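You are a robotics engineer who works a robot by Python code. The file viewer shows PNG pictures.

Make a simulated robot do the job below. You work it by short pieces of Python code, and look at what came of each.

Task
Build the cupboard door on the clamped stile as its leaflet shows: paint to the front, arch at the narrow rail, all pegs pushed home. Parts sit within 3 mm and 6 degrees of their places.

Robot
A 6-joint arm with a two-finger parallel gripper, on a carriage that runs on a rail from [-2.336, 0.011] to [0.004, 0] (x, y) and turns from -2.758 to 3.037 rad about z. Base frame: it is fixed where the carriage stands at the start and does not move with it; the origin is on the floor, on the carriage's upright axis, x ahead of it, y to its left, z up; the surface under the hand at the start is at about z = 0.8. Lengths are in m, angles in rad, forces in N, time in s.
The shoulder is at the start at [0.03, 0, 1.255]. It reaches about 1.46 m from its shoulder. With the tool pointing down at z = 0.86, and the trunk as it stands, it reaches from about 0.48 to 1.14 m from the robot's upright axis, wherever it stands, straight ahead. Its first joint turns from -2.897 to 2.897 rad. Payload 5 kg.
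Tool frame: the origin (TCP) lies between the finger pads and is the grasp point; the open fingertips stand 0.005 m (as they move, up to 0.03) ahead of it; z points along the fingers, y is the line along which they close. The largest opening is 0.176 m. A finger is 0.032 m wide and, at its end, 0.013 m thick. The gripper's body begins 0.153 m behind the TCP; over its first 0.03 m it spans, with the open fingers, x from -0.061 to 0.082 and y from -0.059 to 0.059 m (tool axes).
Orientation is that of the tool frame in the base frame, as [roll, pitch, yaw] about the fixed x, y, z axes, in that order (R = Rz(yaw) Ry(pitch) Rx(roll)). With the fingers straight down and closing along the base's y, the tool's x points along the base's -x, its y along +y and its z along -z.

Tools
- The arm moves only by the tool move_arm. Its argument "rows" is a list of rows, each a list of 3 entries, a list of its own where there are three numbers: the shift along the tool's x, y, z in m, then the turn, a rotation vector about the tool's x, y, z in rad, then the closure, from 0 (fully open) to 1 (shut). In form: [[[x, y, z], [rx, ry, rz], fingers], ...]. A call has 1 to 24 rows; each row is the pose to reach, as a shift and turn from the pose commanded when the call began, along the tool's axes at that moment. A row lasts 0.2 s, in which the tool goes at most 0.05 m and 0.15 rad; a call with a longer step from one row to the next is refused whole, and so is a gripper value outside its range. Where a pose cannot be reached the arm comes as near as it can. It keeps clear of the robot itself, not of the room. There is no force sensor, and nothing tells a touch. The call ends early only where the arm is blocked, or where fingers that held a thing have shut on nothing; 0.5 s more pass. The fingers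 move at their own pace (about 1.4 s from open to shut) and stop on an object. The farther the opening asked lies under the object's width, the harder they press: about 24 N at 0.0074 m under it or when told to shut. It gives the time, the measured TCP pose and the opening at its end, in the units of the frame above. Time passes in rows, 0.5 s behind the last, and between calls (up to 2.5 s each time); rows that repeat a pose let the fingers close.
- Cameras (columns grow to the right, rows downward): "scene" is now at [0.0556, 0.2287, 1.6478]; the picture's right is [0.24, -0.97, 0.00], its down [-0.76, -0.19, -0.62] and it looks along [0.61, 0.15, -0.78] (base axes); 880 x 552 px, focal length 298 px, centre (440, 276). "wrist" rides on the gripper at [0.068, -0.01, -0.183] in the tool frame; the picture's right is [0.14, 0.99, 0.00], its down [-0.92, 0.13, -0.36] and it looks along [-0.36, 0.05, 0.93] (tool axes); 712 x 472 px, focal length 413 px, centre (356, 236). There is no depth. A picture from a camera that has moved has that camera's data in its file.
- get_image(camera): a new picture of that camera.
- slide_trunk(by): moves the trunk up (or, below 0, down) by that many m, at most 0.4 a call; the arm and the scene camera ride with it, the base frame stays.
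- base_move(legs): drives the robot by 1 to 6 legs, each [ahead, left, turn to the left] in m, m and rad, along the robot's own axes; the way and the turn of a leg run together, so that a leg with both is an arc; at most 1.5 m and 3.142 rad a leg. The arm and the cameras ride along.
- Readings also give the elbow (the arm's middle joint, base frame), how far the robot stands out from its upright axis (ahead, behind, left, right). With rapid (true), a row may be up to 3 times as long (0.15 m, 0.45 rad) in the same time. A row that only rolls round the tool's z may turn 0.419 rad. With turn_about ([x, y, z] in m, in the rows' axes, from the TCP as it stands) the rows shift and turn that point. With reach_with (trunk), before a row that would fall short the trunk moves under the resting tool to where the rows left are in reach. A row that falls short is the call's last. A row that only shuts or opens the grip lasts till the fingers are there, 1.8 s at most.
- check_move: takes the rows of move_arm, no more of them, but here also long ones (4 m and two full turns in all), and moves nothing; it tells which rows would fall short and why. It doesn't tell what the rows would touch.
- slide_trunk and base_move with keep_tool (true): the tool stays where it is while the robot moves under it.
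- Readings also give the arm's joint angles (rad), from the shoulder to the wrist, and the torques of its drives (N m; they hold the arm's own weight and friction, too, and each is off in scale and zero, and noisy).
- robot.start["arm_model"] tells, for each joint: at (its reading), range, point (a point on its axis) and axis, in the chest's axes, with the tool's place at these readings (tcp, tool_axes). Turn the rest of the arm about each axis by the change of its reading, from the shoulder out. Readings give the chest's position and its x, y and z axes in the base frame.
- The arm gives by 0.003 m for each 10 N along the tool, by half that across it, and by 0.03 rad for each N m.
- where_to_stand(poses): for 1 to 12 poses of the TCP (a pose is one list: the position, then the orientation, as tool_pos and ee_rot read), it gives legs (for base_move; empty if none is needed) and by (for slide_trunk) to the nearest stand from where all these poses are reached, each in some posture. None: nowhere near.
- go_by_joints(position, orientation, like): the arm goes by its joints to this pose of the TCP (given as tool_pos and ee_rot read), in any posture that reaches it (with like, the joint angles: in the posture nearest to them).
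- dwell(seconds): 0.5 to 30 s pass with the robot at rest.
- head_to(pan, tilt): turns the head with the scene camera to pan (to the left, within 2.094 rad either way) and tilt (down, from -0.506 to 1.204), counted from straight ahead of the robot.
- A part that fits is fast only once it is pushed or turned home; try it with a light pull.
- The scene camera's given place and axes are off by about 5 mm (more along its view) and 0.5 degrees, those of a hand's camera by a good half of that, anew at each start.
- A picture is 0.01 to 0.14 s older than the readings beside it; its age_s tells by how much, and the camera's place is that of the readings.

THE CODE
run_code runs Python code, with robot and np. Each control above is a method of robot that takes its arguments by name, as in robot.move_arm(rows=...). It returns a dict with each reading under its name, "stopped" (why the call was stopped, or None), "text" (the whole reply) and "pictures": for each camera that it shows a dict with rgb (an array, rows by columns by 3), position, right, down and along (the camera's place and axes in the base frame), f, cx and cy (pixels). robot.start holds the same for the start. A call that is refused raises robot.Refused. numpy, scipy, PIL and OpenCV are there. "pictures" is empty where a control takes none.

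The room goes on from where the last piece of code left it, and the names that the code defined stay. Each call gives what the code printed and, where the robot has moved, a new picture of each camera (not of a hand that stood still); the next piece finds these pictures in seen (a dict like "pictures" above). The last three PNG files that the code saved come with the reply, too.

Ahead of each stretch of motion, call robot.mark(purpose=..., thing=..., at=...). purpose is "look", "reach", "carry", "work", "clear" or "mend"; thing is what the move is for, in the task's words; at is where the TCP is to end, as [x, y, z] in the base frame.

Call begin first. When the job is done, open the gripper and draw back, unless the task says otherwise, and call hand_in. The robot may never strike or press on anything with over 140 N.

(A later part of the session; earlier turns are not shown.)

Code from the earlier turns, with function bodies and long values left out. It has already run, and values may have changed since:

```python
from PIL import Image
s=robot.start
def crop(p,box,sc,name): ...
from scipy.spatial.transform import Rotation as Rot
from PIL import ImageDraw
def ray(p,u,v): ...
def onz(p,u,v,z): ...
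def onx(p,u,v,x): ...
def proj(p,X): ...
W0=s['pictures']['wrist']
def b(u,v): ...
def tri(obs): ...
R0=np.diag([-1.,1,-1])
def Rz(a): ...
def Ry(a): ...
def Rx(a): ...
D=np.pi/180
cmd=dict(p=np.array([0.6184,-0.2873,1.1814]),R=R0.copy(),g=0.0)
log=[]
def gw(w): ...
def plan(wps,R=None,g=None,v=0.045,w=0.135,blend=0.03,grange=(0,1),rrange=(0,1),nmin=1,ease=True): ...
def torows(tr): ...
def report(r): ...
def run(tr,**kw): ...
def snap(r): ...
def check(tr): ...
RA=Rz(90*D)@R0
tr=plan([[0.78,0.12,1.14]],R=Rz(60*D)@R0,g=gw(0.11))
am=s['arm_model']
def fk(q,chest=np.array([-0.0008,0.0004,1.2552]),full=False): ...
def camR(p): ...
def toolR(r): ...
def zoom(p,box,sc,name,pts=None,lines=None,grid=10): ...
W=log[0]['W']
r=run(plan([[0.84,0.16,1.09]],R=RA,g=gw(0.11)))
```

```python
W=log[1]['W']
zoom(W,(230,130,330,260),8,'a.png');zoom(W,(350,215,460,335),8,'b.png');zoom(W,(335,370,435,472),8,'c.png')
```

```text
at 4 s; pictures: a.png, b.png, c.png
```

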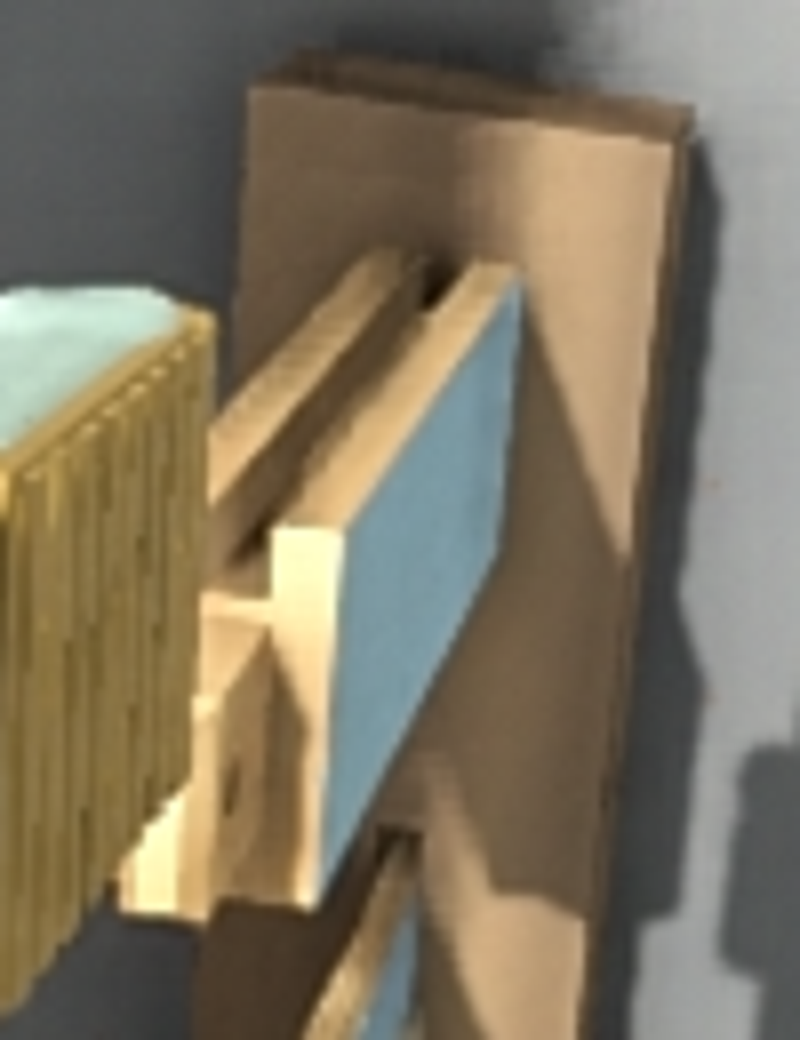

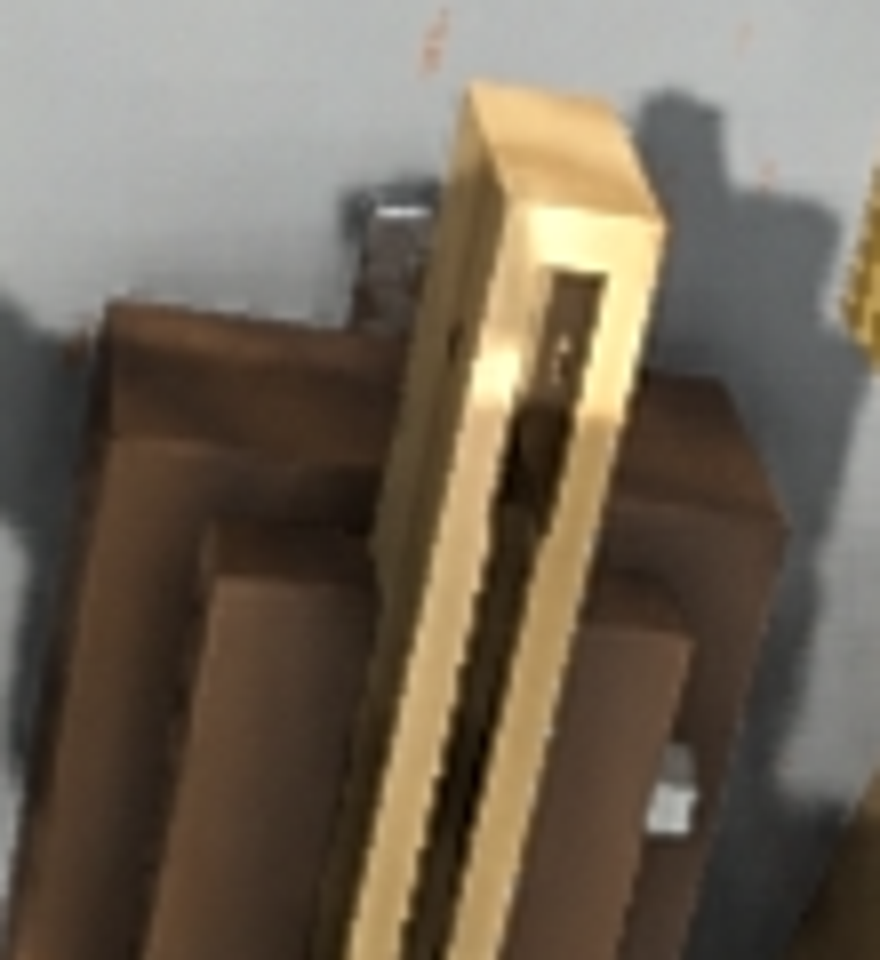

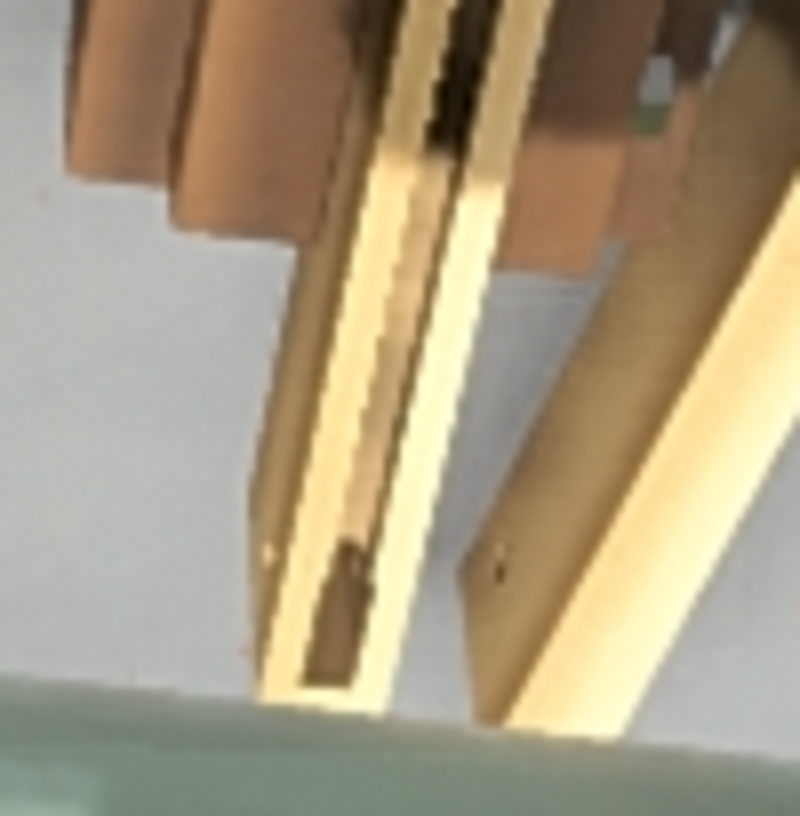

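```python
from scipy.optimize import least_squares
obs={}
def add(view,org,sc,**kw):
    for n,(u,v) in kw.items(): obs.setdefault(n,{})[view]=(org[0]+u/sc,org[1]+v/sc)
def rawcam(v): return W0 if v==-1 else log[v]['W']
add(0,(235,200),8,nFR=(262,598),nFL=(400,862),nbFR=(425,237),nbFL=(533,450),rkFR=(484,87),rkBR=(162,210),rkbFR=(507,32),ntBL=(226,956))
add(1,(230,130),8,nFR=(346,531),nFL=(315,910),nbFR=(521,268),nbFL=(499,555),rkFR=(673,143),rkBR=(250,88),rkbFR=(694,107),ntBL=(118,910))
add(0,(380,215),8,sBR=(183,228),sFR=(325,183),sbBR=(155,122),sbFR=(280,78),gBR=(243,263),gFR=(298,245),cl1=(50,531),cl2=(177,608),cl3=(590,470),cl4=(34,409))
add(1,(350,215),8,sBR=(510,203),sFR=(666,221),sbBR=(470,80),sbFR=(612,97),gBR=(552,268),gFR=(609,274),cl1=(110,438),cl2=(215,576),cl3=(690,634),cl4=(110,301))
add(0,(440,340),8,gBL=(308,716),gFL=(354,707),mL=(285,579));add(1,(335,370),8,gBL=(302,686),gFL=(351,688))
def blob(v,u0,v0,rad=8):
    im=rawcam(v)['rgb'].astype(float);u0,v0=int(u0),int(v0)
    a=im[v0-rad:v0+rad+1,u0-rad:u0+rad+1,0];yy,xx=np.mgrid[-rad:rad+1,-rad:rad+1]
    m=np.clip((a-np.median(a)-25)/(a.max()-np.median(a)-60),0,1)*(xx**2+yy**2<=rad**2)
    return (u0+.5+(m*xx).sum()/m.sum(),v0+.5+(m*yy).sum()/m.sum())
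dots={-1:[(1121,650),(1063,688),(1067,740),(1125,757),(1181,722)],0:[(465,169),(554,199),(576,288),(433,318),(405,231)],1:[(531,85),(605,169),(704,147),(738,37)]}
add(-1,(0,0),2,dc=(1118,699),sc1=(1180,382),sc2=(1158,437),pBR=(1383,425))
add(0,(0,0),2,dc=(495,258),sc1=(879,35),sc2=(808,64),sc3=(739,94),pBR=(941,291),pFR=(1016,263))
add(1,(0,0),2,dc=(635,62),sc1=(1131,78),sc2=(1050,65),sc3=(971,52),pBR=(1037,362),pFR=(1114,373))
dc=tri([(rawcam(v),*uv) for v,uv in obs['dc'].items()])[0];print(dc)
for v,l in dots.items():
    for u,w in l:
        uv=blob(v,u/2,w/2,7);X=onz(rawcam(v),*uv,dc[2])-dc;a=np.arctan2(X[1],X[0])/D
        print(v,uv,a)
        obs.setdefault('dot%d'%(int(np.floor((a+10)/60))%6),{})[v]=uv
```

```text
[0.8869 0.0605 0.8476]
-1 (np.float64(560.9141245298788), np.float64(325.45570413706645)) -164.84239593990023
-1 (np.float64(532.2300850734725), np.float64(343.90255220417635)) -93.93314172556384
-1 (np.float64(533.9401053093462), np.float64(370.1296621325143)) -31.360157034146294
-1 (np.float64(562.494828396803), np.float64(378.37635166901737)) 22.782165727386353
-1 (np.float64(590.4790092359361), np.float64(361.15659109991606)) 74.2582410210612
0 (np.float64(232.56001514577812), np.float64(84.42711094282468)) -99.83349851148573
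0 (np.float64(276.5546859520507), np.float64(99.50455716267089)) -161.66369452504833
0 (np.float64(288.08053461274847), np.float64(144.1134338588074)) 137.78111236995
0 (np.float64(216.7009695901278), np.float64(159.02930806522699)) 20.89266933483192
0 (np.float64(202.77727727727728), np.float64(115.704004004004)) -38.585614895766994
1 (np.float64(265.7752593434702), np.float64(42.70804320022737)) 18.547523383787738
1 (np.float64(302.5628063169359), np.float64(84.48257396986749)) 78.27757886956539
1 (np.float64(352.21229382758037), np.float64(73.500170039109)) 139.28091215718112
1 (np.float64(368.9702141191435), np.float64(18.89813440746237)) -159.40160958714563
at 4 s; pictures: none, as the robot has not moved
```

```python
from scipy.sparse import lil_matrix
def mkcam(v,ext,dv):
    p=rawcam(v);R=camR(p);U,_,Vt=np.linalg.svd(R);R=U@Vt
    rr=s if v==-1 else log[v]['r'];t=np.array(rr['tool_pos'])
    pos=p['position']+R@ext[:3];R=R@Rot.from_rotvec(ext[3:6]).as_matrix()
    dR=Rot.from_rotvec(dv[3:]).as_matrix();pos=t+dR@(pos-t)+dv[:3];R=dR@R
    return dict(p,position=pos,right=R[:,0],down=R[:,1],along=R[:,2],f=p['f']*(1+ext[6]))
EXT=np.zeros(7);DV={};PT={}
def ba(verbose=True,sp=0.0003,sr=0.0006):
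    global EXT,DV,PT
    names=[n for n in obs if len(obs[n])>=2];views=sorted({v for n in names for v in obs[n]})
    X0=np.array([tri([(rawcam(v),*uv) for v,uv in obs[n].items()])[0] for n in names])
    nv=len(views)
    idx={v:[i for i,n in enumerate(names) if v in obs[n]] for v in views}
    uvs={v:np.array([obs[names[i]][v] for i in idx[v]]) for v in views}
    def res(x):
        ext=x[:7];dv=x[7:7+6*nv].reshape(-1,6);X=x[7+6*nv:].reshape(-1,3)
        o=[ext/np.array([.003]*3+[.005]*3+[.001]),(dv/np.array([sp]*3+[sr]*3)).ravel()]
        for k,v in enumerate(views): o.append(((proj(mkcam(v,ext,dv[k]),X[idx[v]])-uvs[v])/0.35).ravel())
        return np.concatenate(o)
    sol=least_squares(res,np.r_[np.zeros(7+6*nv),X0.ravel()],loss='soft_l1',f_scale=2,x_scale=0.001)
    x=sol.x;EXT=x[:7];DV={v:x[7+6*k:13+6*k] for k,v in enumerate(views)};PT=dict(zip(names,x[7+6*nv:].reshape(-1,3)))
    sd=np.sqrt(np.diag(np.linalg.inv(sol.jac.T@sol.jac)))
    print('ext',EXT,'sd',sd[:7],'cost',sol.cost)
    if verbose:
        for v in views: print(v,DV[v])
        for i,n in enumerate(names):
            if verbose is True or any(n.startswith(k) for k in verbose): print(n,PT[n],(sd[7+6*nv+3*i:][:3]*1000).round(1),[float(np.linalg.norm(proj(cam(v),PT[n])[0]-uv).round(1)) for v,uv in obs[n].items()])
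def cam(v): return mkcam(v,EXT,DV.get(v,np.zeros(6)))
ba()
```

```text
ext [-0.0022  0.0013  0.0006  0.0031 -0.0034 -0.0016 -0.    ] sd [0.0013 0.0018 0.0029 0.0028 0.0022 0.0026 0.001 ] cost 13.914485648318205
-1 [-0.      0.     -0.     -0.      0.      0.0001]
0 [ 0.0001 -0.0001  0.0002  0.0001 -0.0001  0.0001]
1 [-0.0001  0.     -0.0002 -0.0001 -0.     -0.0002]
nFR [0.9025 0.1904 0.9596] [1.4 1.3 3.8] [0.4, 0.3]
nFL [0.9034 0.2313 0.9578] [1.4 1.5 3.8] [0.2, 0.2]
nbFR [0.903  0.1899 0.8311] [1.5 1.4 4.7] [0.0, 0.0]
nbFL [0.9029 0.2305 0.8293] [1.5 1.7 4.9] [0.2, 0.2]
rkFR [0.8846 0.1711 0.8286] [1.3 1.3 4.7] [0.2, 0.2]
rkBR [0.9414 0.1717 0.8264] [1.7 1.5 5. ] [0.2, 0.2]
rkbFR [0.8844 0.1703 0.8012] [1.4 1.3 4.9] [0.1, 0.0]
ntBL [0.9175 0.2228 0.9837] [1.5 1.5 3.7] [0.1, 0.1]
sBR [0.7722 0.2374 0.8902] [1.  1.2 4. ] [0.2, 0.2]
sFR [0.7516 0.2388 0.8873] [1.  1.2 4. ] [0.4, 0.4]
sbBR [0.7722 0.2368 0.847 ] [1.1 1.3 4.3] [0.0, 0.0]
sbFR [0.7522 0.2372 0.8462] [1.1 1.3 4.3] [0.3, 0.3]
gBR [0.7661 0.2441 0.8935] [1.  1.3 3.9] [0.2, 0.2]
gFR [0.7581 0.2453 0.8905] [1.  1.3 3.9] [0.1, 0.1]
cl1 [0.8124 0.3011 0.8381] [1.2 1.9 4.6] [0.4, 0.3]
cl2 [0.7962 0.3115 0.8573] [1.2 1.8 4.4] [0.2, 0.2]
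cl3 [0.7288 0.3097 0.8616] [1.1 1.7 4.2] [0.1, 0.1]
cl4 [0.812  0.2989 0.7942] [1.2 1.9 5. ] [0.1, 0.1]
gBL [0.7684 0.5309 0.8897] [1.5 3.6 4.5] [0.3, 0.2]
gFL [0.7605 0.5321 0.8887] [1.5 3.5 4.5] [0.2, 0.2]
dc [0.8917 0.0599 0.8398] [1.3 1.2 3.4] [0.1, 0.2, 0.1]
sc1 [0.6504 0.0323 0.8232] [0.8 0.7 3.4] [0.2, 0.5, 0.4]
sc2 [0.6905 0.0317 0.8209] [0.8 0.8 3.4] [0.2, 0.1, 0.3]
pBR [0.6589 0.1755 0.8281] [0.7 0.8 3.4] [0.1, 0.4, 0.5]
sc3 [0.7308 0.0314 0.8212] [1.  0.9 4.1] [0.1, 0.1]
pFR [0.6131 0.1767 0.8249] [1.2 0.8 4.1] [0.1, 0.1]
dot3 [0.8453 0.044  0.8479] [1.2 1.1 3.4] [0.2, 0.1, 0.1]
dot4 [0.8827 0.0121 0.8476] [1.3 1.2 3.4] [0.0, 0.0]
dot5 [0.9288 0.0287 0.8474] [1.4 1.4 3.5] [0.0, 0.0]
dot0 [0.9379 0.0769 0.8472] [1.4 1.3 3.4] [0.0, 0.1, 0.1]
dot1 [0.9006 0.1087 0.8471] [1.3 1.2 3.5] [0.1, 0.1]
dot2 [0.8542 0.0923 0.8468] [1.2 1.1 4.2] [0.1, 0.1]
at 4 s; pictures: none, as the robot has not moved
```

```python
robot.mark(purpose='reach',thing='narrow rail',at=[0.913,0.2105,0.945])
r=run(plan([[0.913,0.2105,1.035]],R=RA,g=gw(0.055),v=0.03))
W=log[-1]['W']
zoom(W,(290,130,430,270),8,'a.png',pts=[PT[k] for k in('nFR','nFL','nbFR','ntBL')])
crop(W,(0,0,712,472),2,'b.png')
```

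```text
#2 t 5.7 stopped None pos [0.9122 0.211  1.0361] err mm [-0.8  0.5  1.1] rot err deg [ 0.06  0.38 -0.07] w 0.0544
   q [-0.234, 0.867, 0.0, 1.415, 0.002, 0.866, -1.337] tau [1.68, -81.92, 2.41, -18.04, -0.29, 0.57, 0.04]
at 6 s; pictures: scene, wrist, a.png, b.png
```

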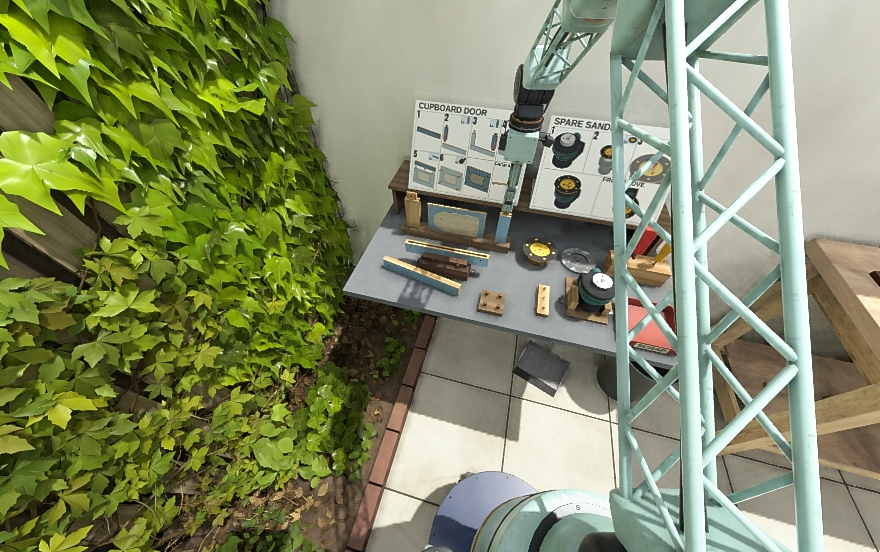

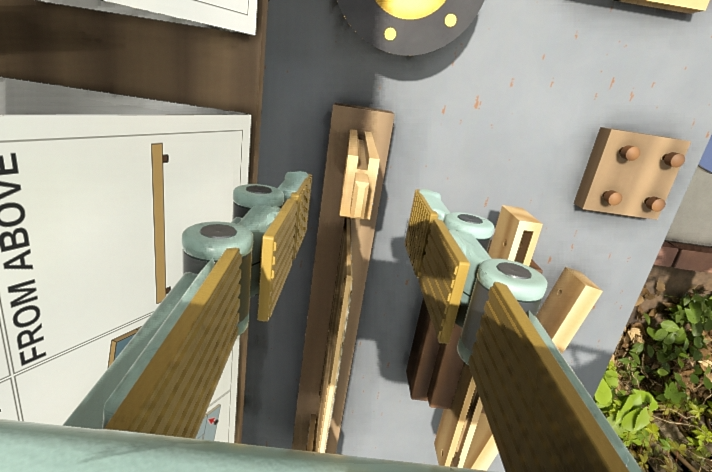

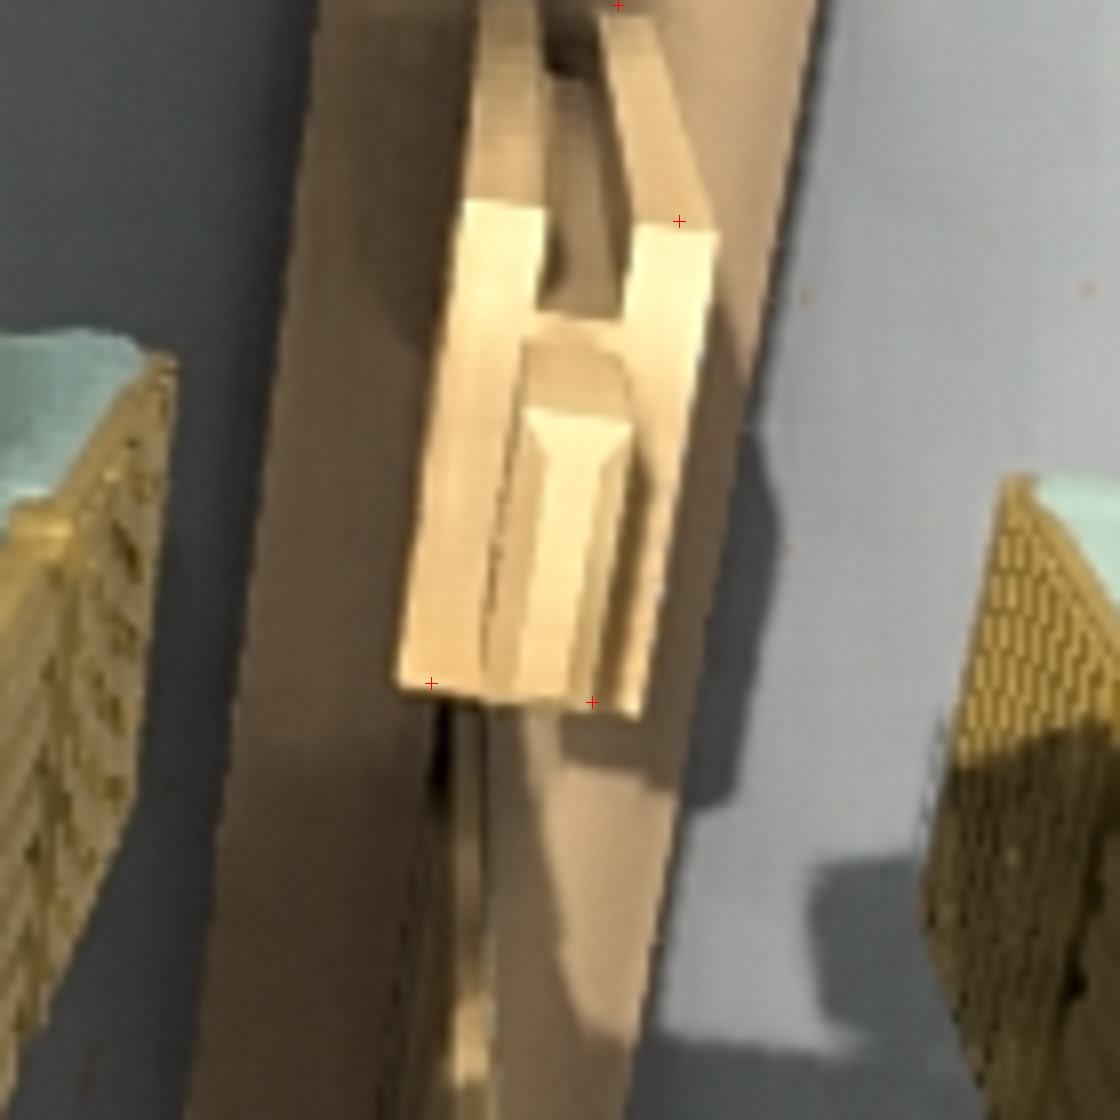

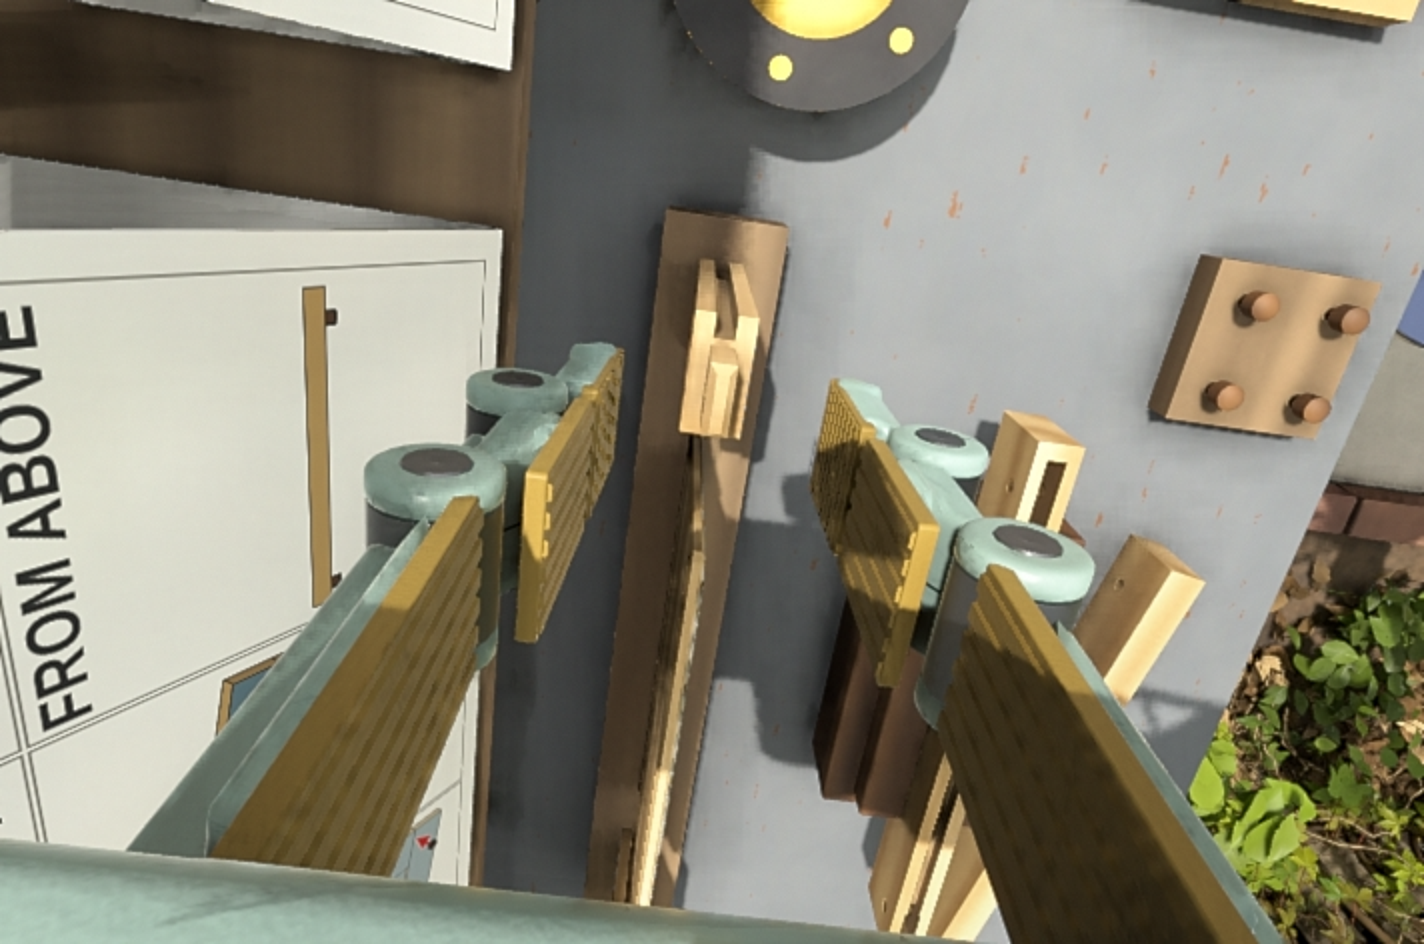

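```python
add(2,(290,130),8,nFR=(717,233),nFL=(641,716),nBR=(464,200),nBL=(397,686),nbFR=(648,17))
add(0,(235,200),8,nBR=(108,648),ng1=(161,632),ng2=(208,612));add(2,(290,130),8,ng1=(548,210),ng2=(634,223));add(1,(230,130),8,ng2=(274,526))
obs['dot1'][2]=blob(2,390,34,9);obs['dot2'][2]=blob(2,450.5,20,9)
add(2,(0,0),2,pBR=(1265,305),pFR=(1355,319),pBL=(1229,395),pFL=(1317,408));add(0,(0,0),2,pBL=(961,360),pFL=(1033,334))
W=log[2]['W']
zoom(W,(480,190,620,310),8,'a.png');zoom(W,(565,115,705,235),8,'b.png');zoom(W,(250,90,480,350),5,'c.png')
```

```text
at 6 s; pictures: a.png, b.png, c.png
```

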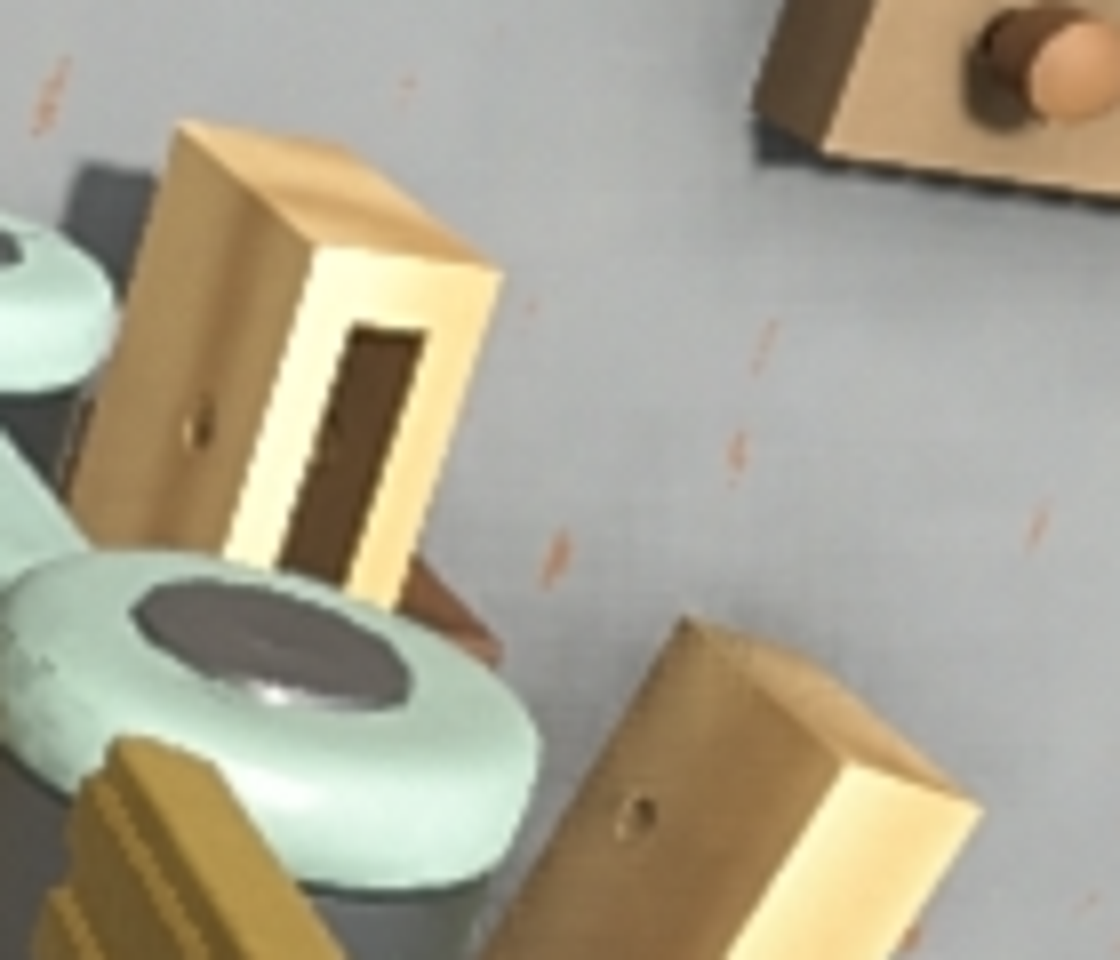

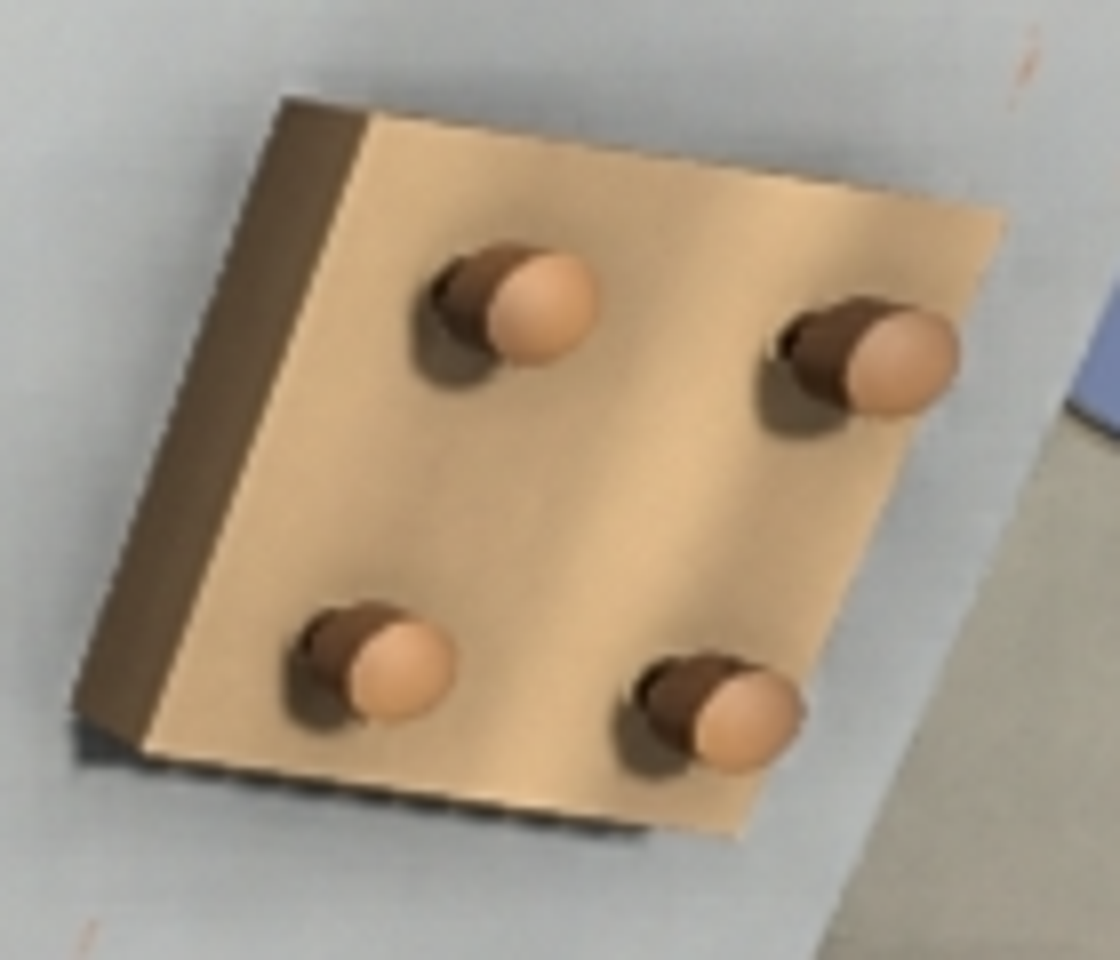

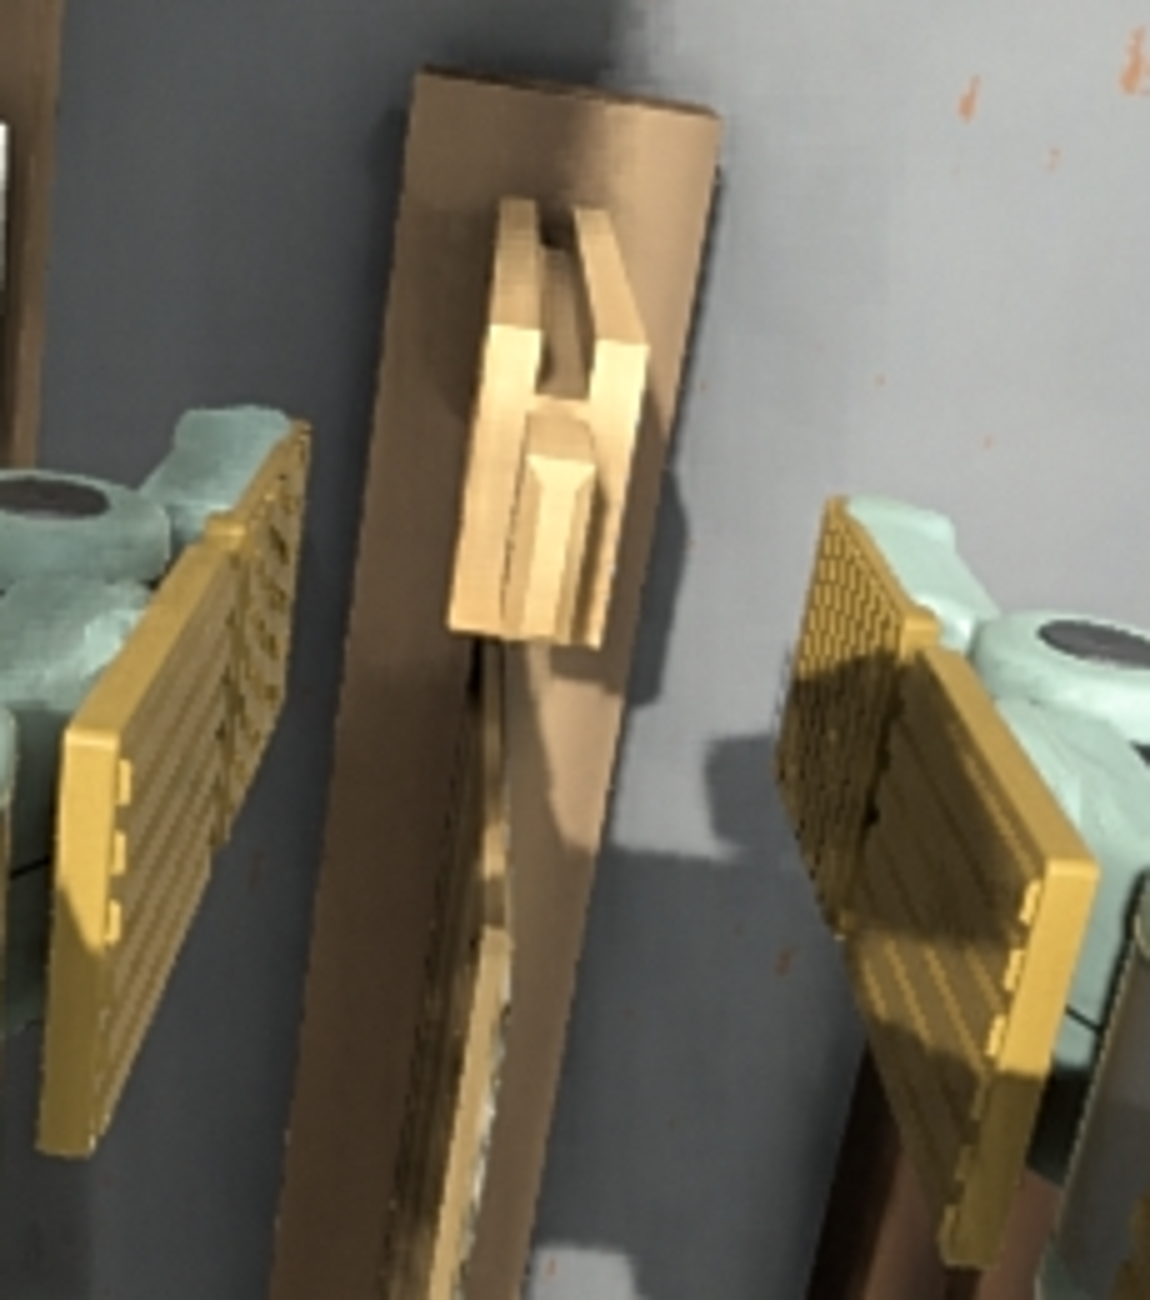

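```python
add(2,(480,190),8,sBR=(315,246),sFR=(503,271),sbBR=(178,121),sbFR=(338,143),gBR=(356,324),gFR=(428,333),lBR=(849,762),lFR=(984,808),lbBR=(686,617),hbR=(200,423))
add(2,(565,115),8,pBR=(544,308),pFR=(903,362),pBL=(403,670),pFL=(749,721),bkBR=(372,115),bkFR=(1009,212),bkBL=(143,752),bkFL=(741,839))
add(2,(250,90),5,rkBR=(416,73),rkFR=(722,119))
zoom(log[0]['W'],(440,100,540,200),8,'a.png');zoom(log[1]['W'],(480,150,580,240),8,'b.png');zoom(W0,(640,150,712,240),8,'c.png')
```

```text
at 6 s; pictures: a.png, b.png, c.png
```

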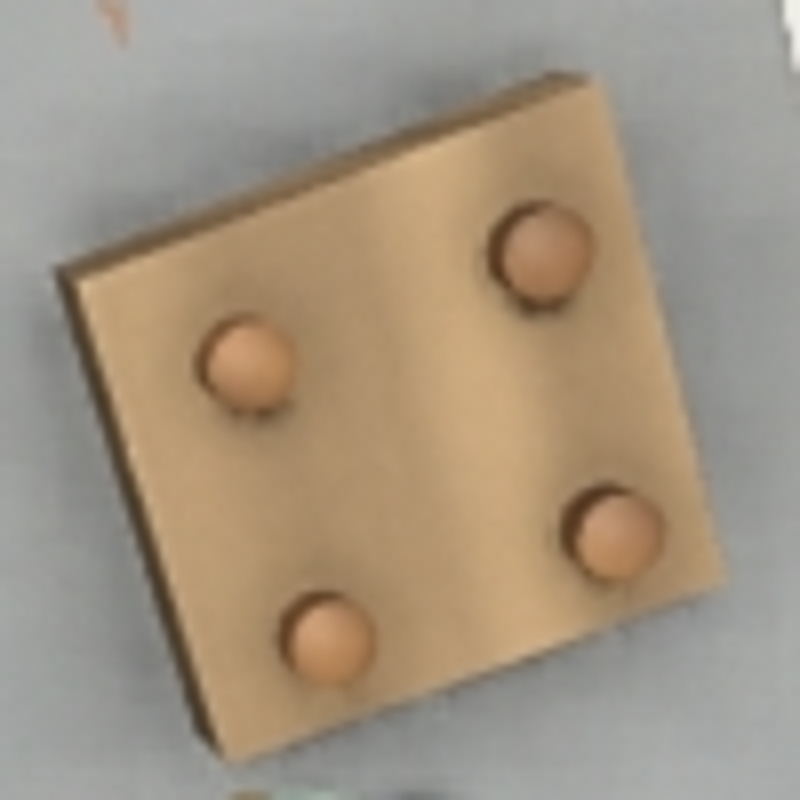

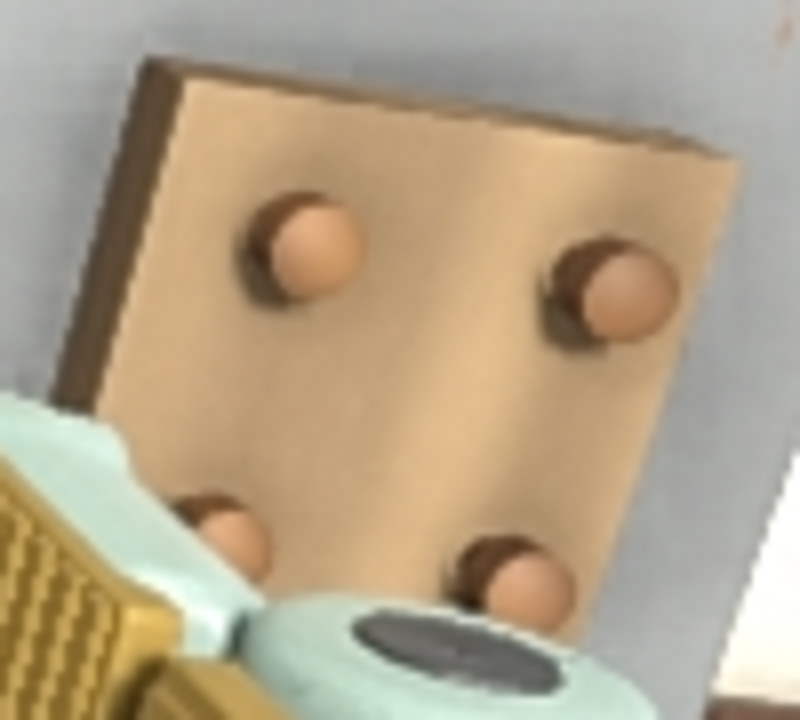

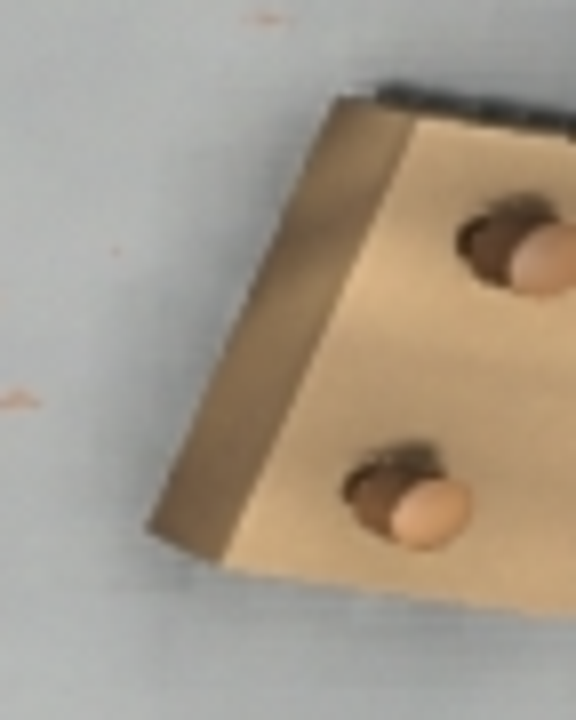

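```python
add(0,(440,100),8,pBR=(252,365),pFR=(547,254),pBL=(333,645),pFL=(619,540),bkBR=(76,284),bkFR=(600,77),bkBL=(227,767),bkFL=(732,581))
add(1,(480,150),8,pBR=(318,252),pFR=(631,297),bkBR=(186,78),bkFR=(745,159))
add(-1,(640,150),8,pBR=(431,513),bkBR=(221,566),bkFR=(417,120))
ba()
def toolcam(v):
    c=cam(v);rr=s if v==-1 else log[v]['r'];dv=DV.get(v,np.zeros(6))
    R=Rot.from_rotvec(dv[3:]).as_matrix()@toolR(rr);t=np.array(rr['tool_pos'])+dv[:3]
    return dict(c,position=R.T@(c['position']-t),right=R.T@c['right'],down=R.T@c['down'],along=R.T@c['along'])
def ony(p,u,v,y):
    o,d=ray(p,u,v); return o+d*(y-o[1])/d[1]
tc=toolcam(2);print(tc['position'])
for n,(u,v) in dict(Lnear=(309,425),Lfar=(283,700),Rnear=(827,500),Rfar=(776,770),Ltop=(243,525),Rtop=(903,620)).items():
    uv=(250+u/5,90+v/5);print(n,ony(tc,*uv,0.0272*(1 if n[0]=='R' else -1)),onz(tc,*uv,0.028))
```

```text
ext [-0.0014  0.0015  0.0007  0.0009 -0.0018 -0.0064 -0.0002] sd [0.0012 0.0017 0.0029 0.0021 0.0019 0.0022 0.001 ] cost 28.182260255736793
-1 [0.     0.     0.     0.0001 0.     0.0001]
0 [ 0.     -0.0001  0.0002  0.0001  0.0002 -0.0004]
1 [ 0.      0.0006 -0.      0.0003 -0.0001 -0.0004]
2 [-0.     -0.0004 -0.0002 -0.0003 -0.0003  0.0009]
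nFR [0.9014 0.192  0.9601] [1.1 1.1 3.2] [0.7, 0.3, 0.2]
nFL [0.9013 0.2319 0.961 ] [1.1 1.1 3.2] [0.2, 0.3, 0.1]
nbFR [0.902  0.1918 0.832 ] [1.1 1.1 3.5] [0.1, 0.2, 0.2]
nbFL [0.9013 0.2319 0.832 ] [1.3 1.6 4.7] [0.2, 0.2]
rkFR [0.8835 0.1729 0.8302] [1.  1.  3.5] [0.3, 0.2, 0.1]
rkBR [0.9393 0.173  0.8309] [1.1 1.1 3.6] [0.1, 0.4, 0.2]
rkbFR [0.8831 0.172  0.8038] [1.1 1.2 4.7] [0.1, 0.0]
ntBL [0.9159 0.2241 0.9853] [1.3 1.4 3.6] [0.2, 0.2]
sBR [0.7711 0.2384 0.8918] [0.9 0.9 3.3] [0.2, 0.1, 0.1]
sFR [0.7509 0.2384 0.892 ] [0.9 0.8 3.3] [0.6, 0.5, 0.1]
sbBR [0.771  0.2381 0.8484] [0.9 0.9 3.4] [0.1, 0.2, 0.1]
sbFR [0.751  0.2384 0.8471] [0.9 0.8 3.4] [0.3, 0.3, 0.1]
gBR [0.7647 0.2459 0.893 ] [0.9 0.9 3.3] [0.3, 0.4, 0.1]
gFR [0.757  0.2459 0.893 ] [0.9 0.8 3.3] [0.1, 0.2, 0.0]
cl1 [0.8109 0.3018 0.8407] [1.  1.8 4.4] [0.3, 0.3]
cl2 [0.7947 0.3121 0.8598] [1.  1.7 4.2] [0.2, 0.2]
cl3 [0.7275 0.3099 0.864 ] [1.  1.5 4. ] [0.2, 0.2]
cl4 [0.8104 0.2997 0.7972] [1.  1.8 4.8] [0.1, 0.1]
gBL [0.766  0.53   0.8929] [1.3 3.3 4.3] [0.3, 0.2]
gFL [0.7581 0.5312 0.8919] [1.3 3.3 4.2] [0.2, 0.2]
dc [0.891  0.062  0.8413] [1.  1.1 3.3] [0.1, 0.2, 0.1]
sc1 [0.6503 0.0334 0.8239] [0.7 0.6 3.3] [0.3, 0.7, 0.5]
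sc2 [0.6904 0.033  0.8217] [0.7 0.7 3.3] [0.3, 0.1, 0.3]
pBR [0.6585 0.1758 0.8344] [0.7 0.6 3.2] [0.1, 0.4, 0.4, 0.1]
sc3 [0.7308 0.033  0.8228] [0.9 0.8 3.9] [0.1, 0.1]
pFR [0.6149 0.1758 0.8351] [0.9 0.6 3.4] [0.2, 0.3, 0.0]
dot3 [0.8448 0.0459 0.8492] [1.  1.  3.2] [0.1, 0.1, 0.1]
dot4 [0.8823 0.0143 0.8489] [1.1 1.1 3.3] [0.0, 0.0]
dot5 [0.9282 0.0311 0.8489] [1.2 1.2 3.3] [0.0, 0.0]
dot0 [0.9369 0.0792 0.8489] [1.1 1.2 3.3] [0.0, 0.0, 0.0]
dot1 [0.8997 0.1108 0.8485] [1.  1.  3.3] [0.1, 0.2, 0.1]
dot2 [0.8536 0.0941 0.848 ] [1.  1.  3.4] [0.1, 0.1, 0.0]
nBR [0.9215 0.1919 0.9612] [1.1 1.1 3.3] [0.2, 0.3]
ng1 [0.9149 0.192  0.9607] [1.1 1.1 3.3] [0.2, 0.1]
ng2 [0.9081 0.1919 0.9611] [1.1 1.1 3.2] [0.2, 0.0, 0.1]
pBL [0.6587 0.2198 0.8347] [0.9 0.7 3.4] [0.0, 0.0]
pFL [0.6154 0.2197 0.8357] [0.9 0.6 3.4] [0.1, 0.1]
bkBR [0.6764 0.1581 0.8184] [0.7 0.6 3.3] [0.2, 0.2, 0.2, 0.1]
bkFR [0.597  0.1578 0.8188] [0.6 0.5 3.3] [0.4, 0.2, 0.2, 0.4]
bkBL [0.6762 0.2379 0.8183] [0.9 0.7 3.4] [0.1, 0.1]
bkFL [0.5958 0.2382 0.818 ] [1.  0.7 3.4] [0.2, 0.2]
[ 0.0648 -0.0108 -0.1825]
Lnear [ 0.0138 -0.0272  0.0291] [ 0.0141 -0.0271  0.028 ]
Lfar [-0.019  -0.0272  0.0342] [-0.0166 -0.0267  0.028 ]
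Rnear [0.0143 0.0272 0.0264] [0.0139 0.0275 0.028 ]
Rfar [-0.0155  0.0272  0.0242] [-0.0169  0.0279  0.028 ]
Ltop [ 0.0185 -0.0272 -0.0263] [ 0.0024 -0.0329  0.028 ]
Rtop [ 0.0161  0.0272 -0.019 ] [0.0021 0.0381 0.028 ]
at 6 s; pictures: none, as the robot has not moved
```

```python
tipuv=np.array([(250+u/5,90+v/5) for u,v in((309,425),(283,700),(827,500),(776,770))])
def nomcam():
    ps=[];Rs=[]
    for l in log:
        R=toolR(l['r']);ps.append(R.T@(l['W']['position']-l['r']['tool_pos']));Rs.append(R.T@camR(l['W']))
    return np.mean(ps,0),Rot.from_matrix(Rs).mean().as_matrix()
def tcam(ext=None,nc=None):
    ext=EXT if ext is None else ext
    p,R=nc or nomcam();p=p+R@ext[:3];R=R@Rot.from_rotvec(ext[3:6]).as_matrix()
    return dict(position=p,right=R[:,0],down=R[:,1],along=R[:,2],f=412.7*(1+ext[6]),cx=356.,cy=236.)
def ba(verbose=True,sp=0.0004,sr=0.001):
    global EXT,DV,PT
    nc=nomcam()
    names=[n for n in obs if len(obs[n])>=2];views=sorted({v for n in names for v in obs[n]})
    X0=np.array([tri([(cam(v),*uv) for v,uv in obs[n].items()])[0] for n in names])
    nv=len(views)
    idx={v:[i for i,n in enumerate(names) if v in obs[n]] for v in views}
    uvs={v:np.array([obs[names[i]][v] for i in idx[v]]) for v in views}
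    def res(x):
        ext=x[:7];dv=x[9:9+6*nv].reshape(-1,6);X=x[9+6*nv:].reshape(-1,3)
        o=[ext/np.array([.003]*3+[.005]*3+[.0005]),x[7:9]/[.0015,.001],(dv/np.array([sp]*3+[sr]*3)).ravel()]
        z=.0285+x[7];h=.0155+x[8]
        o.append(((proj(tcam(ext,nc),np.array([[h,-.0272,z],[-h,-.0272,z],[h,.0272,z],[-h,.0272,z]]))-tipuv)/0.8).ravel())
        for k,v in enumerate(views): o.append(((proj(mkcam(v,ext,dv[k]),X[idx[v]])-uvs[v])/0.3).ravel())
        return np.concatenate(o)
    sol=least_squares(res,np.r_[EXT,0,0,np.concatenate([DV.get(v,np.zeros(6)) for v in views]),X0.ravel()],loss='soft_l1',f_scale=2,x_scale=0.001,max_nfev=40)
    x=sol.x;EXT=x[:7];DV={v:x[9+6*k:15+6*k] for k,v in enumerate(views)};PT=dict(zip(names,x[9+6*nv:].reshape(-1,3)))
    sd=np.sqrt(np.diag(np.linalg.inv(sol.jac.T@sol.jac)))
    print('ext',x[:9],'sd',sd[:9],'cost',sol.cost)
    if verbose:
        for v in views[-4:]: print(v,DV[v])
        for i,n in enumerate(names):
            if verbose is True or any(n.startswith(k) for k in verbose): print(n,PT[n],(sd[9+6*nv+3*i:][:3]*1000).round(1),[float(np.linalg.norm(proj(cam(v),PT[n])[0]-uv).round(1)) for v,uv in obs[n].items()])
ba(['n','s','g'])
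c=(PT['nFL']+PT['nBR'])/2;print(c)
YAW=-0.22*D
RA=Rz(90*D+YAW)@R0; RB=Rz(-90*D+YAW)@R0
tgt=np.array([c[0],c[1],c[2]-0.016])
assert np.linalg.norm(tgt-[0.9115,0.211,0.945])<0.003
robot.mark(purpose='reach',thing='narrow rail',at=tgt.tolist())
tr=plan([tgt],R=RA,g=gw(0.04),v=0.025)
tr+=[(tgt,RA,1.0)]
r=run(tr)
zoom(log[-1]['W'],(270,110,450,350),5,'a.png')
```

```text
ext [-0.0027  0.0005  0.0014  0.0001 -0.0021 -0.0051 -0.     -0.0003 -0.0002] sd [0.0004 0.0007 0.0018 0.0018 0.0017 0.002  0.0005 0.0014 0.0002] cost 33.9125946319065
-1 [0.0001 0.     0.0001 0.0003 0.0001 0.0001]
0 [-0.      0.0002  0.0004  0.0004  0.0003 -0.0005]
1 [-0.0001  0.0003 -0.      0.0003 -0.0002 -0.0005]
2 [ 0.0001 -0.0006 -0.0004 -0.0004 -0.0006  0.0013]
nFR [0.9029 0.1916 0.9585] [0.4 0.7 2.1] [0.6, 0.3, 0.1]
nFL [0.9029 0.2316 0.9595] [0.4 0.8 2.1] [0.2, 0.3, 0.1]
nbFR [0.9035 0.1914 0.83  ] [0.6 0.8 2.4] [0.1, 0.2, 0.2]
nbFL [0.9028 0.2317 0.8301] [0.8 1.3 3.6] [0.2, 0.2]
ntBL [0.9174 0.2237 0.9837] [0.7 1.  2.5] [0.2, 0.1]
sBR [0.7723 0.2383 0.89  ] [0.5 0.7 2.1] [0.2, 0.1, 0.1]
sFR [0.7521 0.2383 0.8902] [0.6 0.7 2.1] [0.6, 0.5, 0.2]
sbBR [0.7722 0.238  0.8465] [0.6 0.7 2.2] [0.1, 0.1, 0.1]
sbFR [0.7522 0.2384 0.8452] [0.6 0.7 2.2] [0.4, 0.3, 0.1]
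gBR [0.766  0.2458 0.8912] [0.5 0.7 2.1] [0.3, 0.4, 0.1]
gFR [0.7582 0.2458 0.8912] [0.5 0.7 2.1] [0.1, 0.1, 0.0]
gBL [0.7676 0.531  0.891 ] [0.9 2.9 3.3] [0.2, 0.2]
gFL [0.7597 0.5322 0.89  ] [0.9 2.9 3.3] [0.3, 0.2]
sc1 [0.6509 0.033  0.8216] [0.5 0.5 2.1] [0.3, 0.7, 0.5]
sc2 [0.6911 0.0325 0.8194] [0.5 0.5 2.1] [0.3, 0.0, 0.3]
sc3 [0.7316 0.0325 0.8205] [0.6 0.6 2.8] [0.1, 0.1]
nBR [0.923  0.1914 0.9596] [0.5 0.7 2.1] [0.2, 0.4]
ng1 [0.9164 0.1915 0.9591] [0.5 0.7 2.1] [0.1, 0.1]
ng2 [0.9096 0.1915 0.9594] [0.4 0.7 2. ] [0.3, 0.1, 0.1]
[0.9129 0.2115 0.9595]
#3 t 7.6 stopped None pos [0.9122 0.2118 0.9435] err mm [-0.7  0.3 -0. ] rot err deg [0.12 0.15 0.09] w 0.0202
   q [-0.234, 0.956, 0.0, 1.44, 0.005, 0.745, -1.339] tau [1.96, -83.73, 2.23, -16.7, -0.07, 0.31, 0.01]
at 8 s; pictures: scene, wrist, a.png
```

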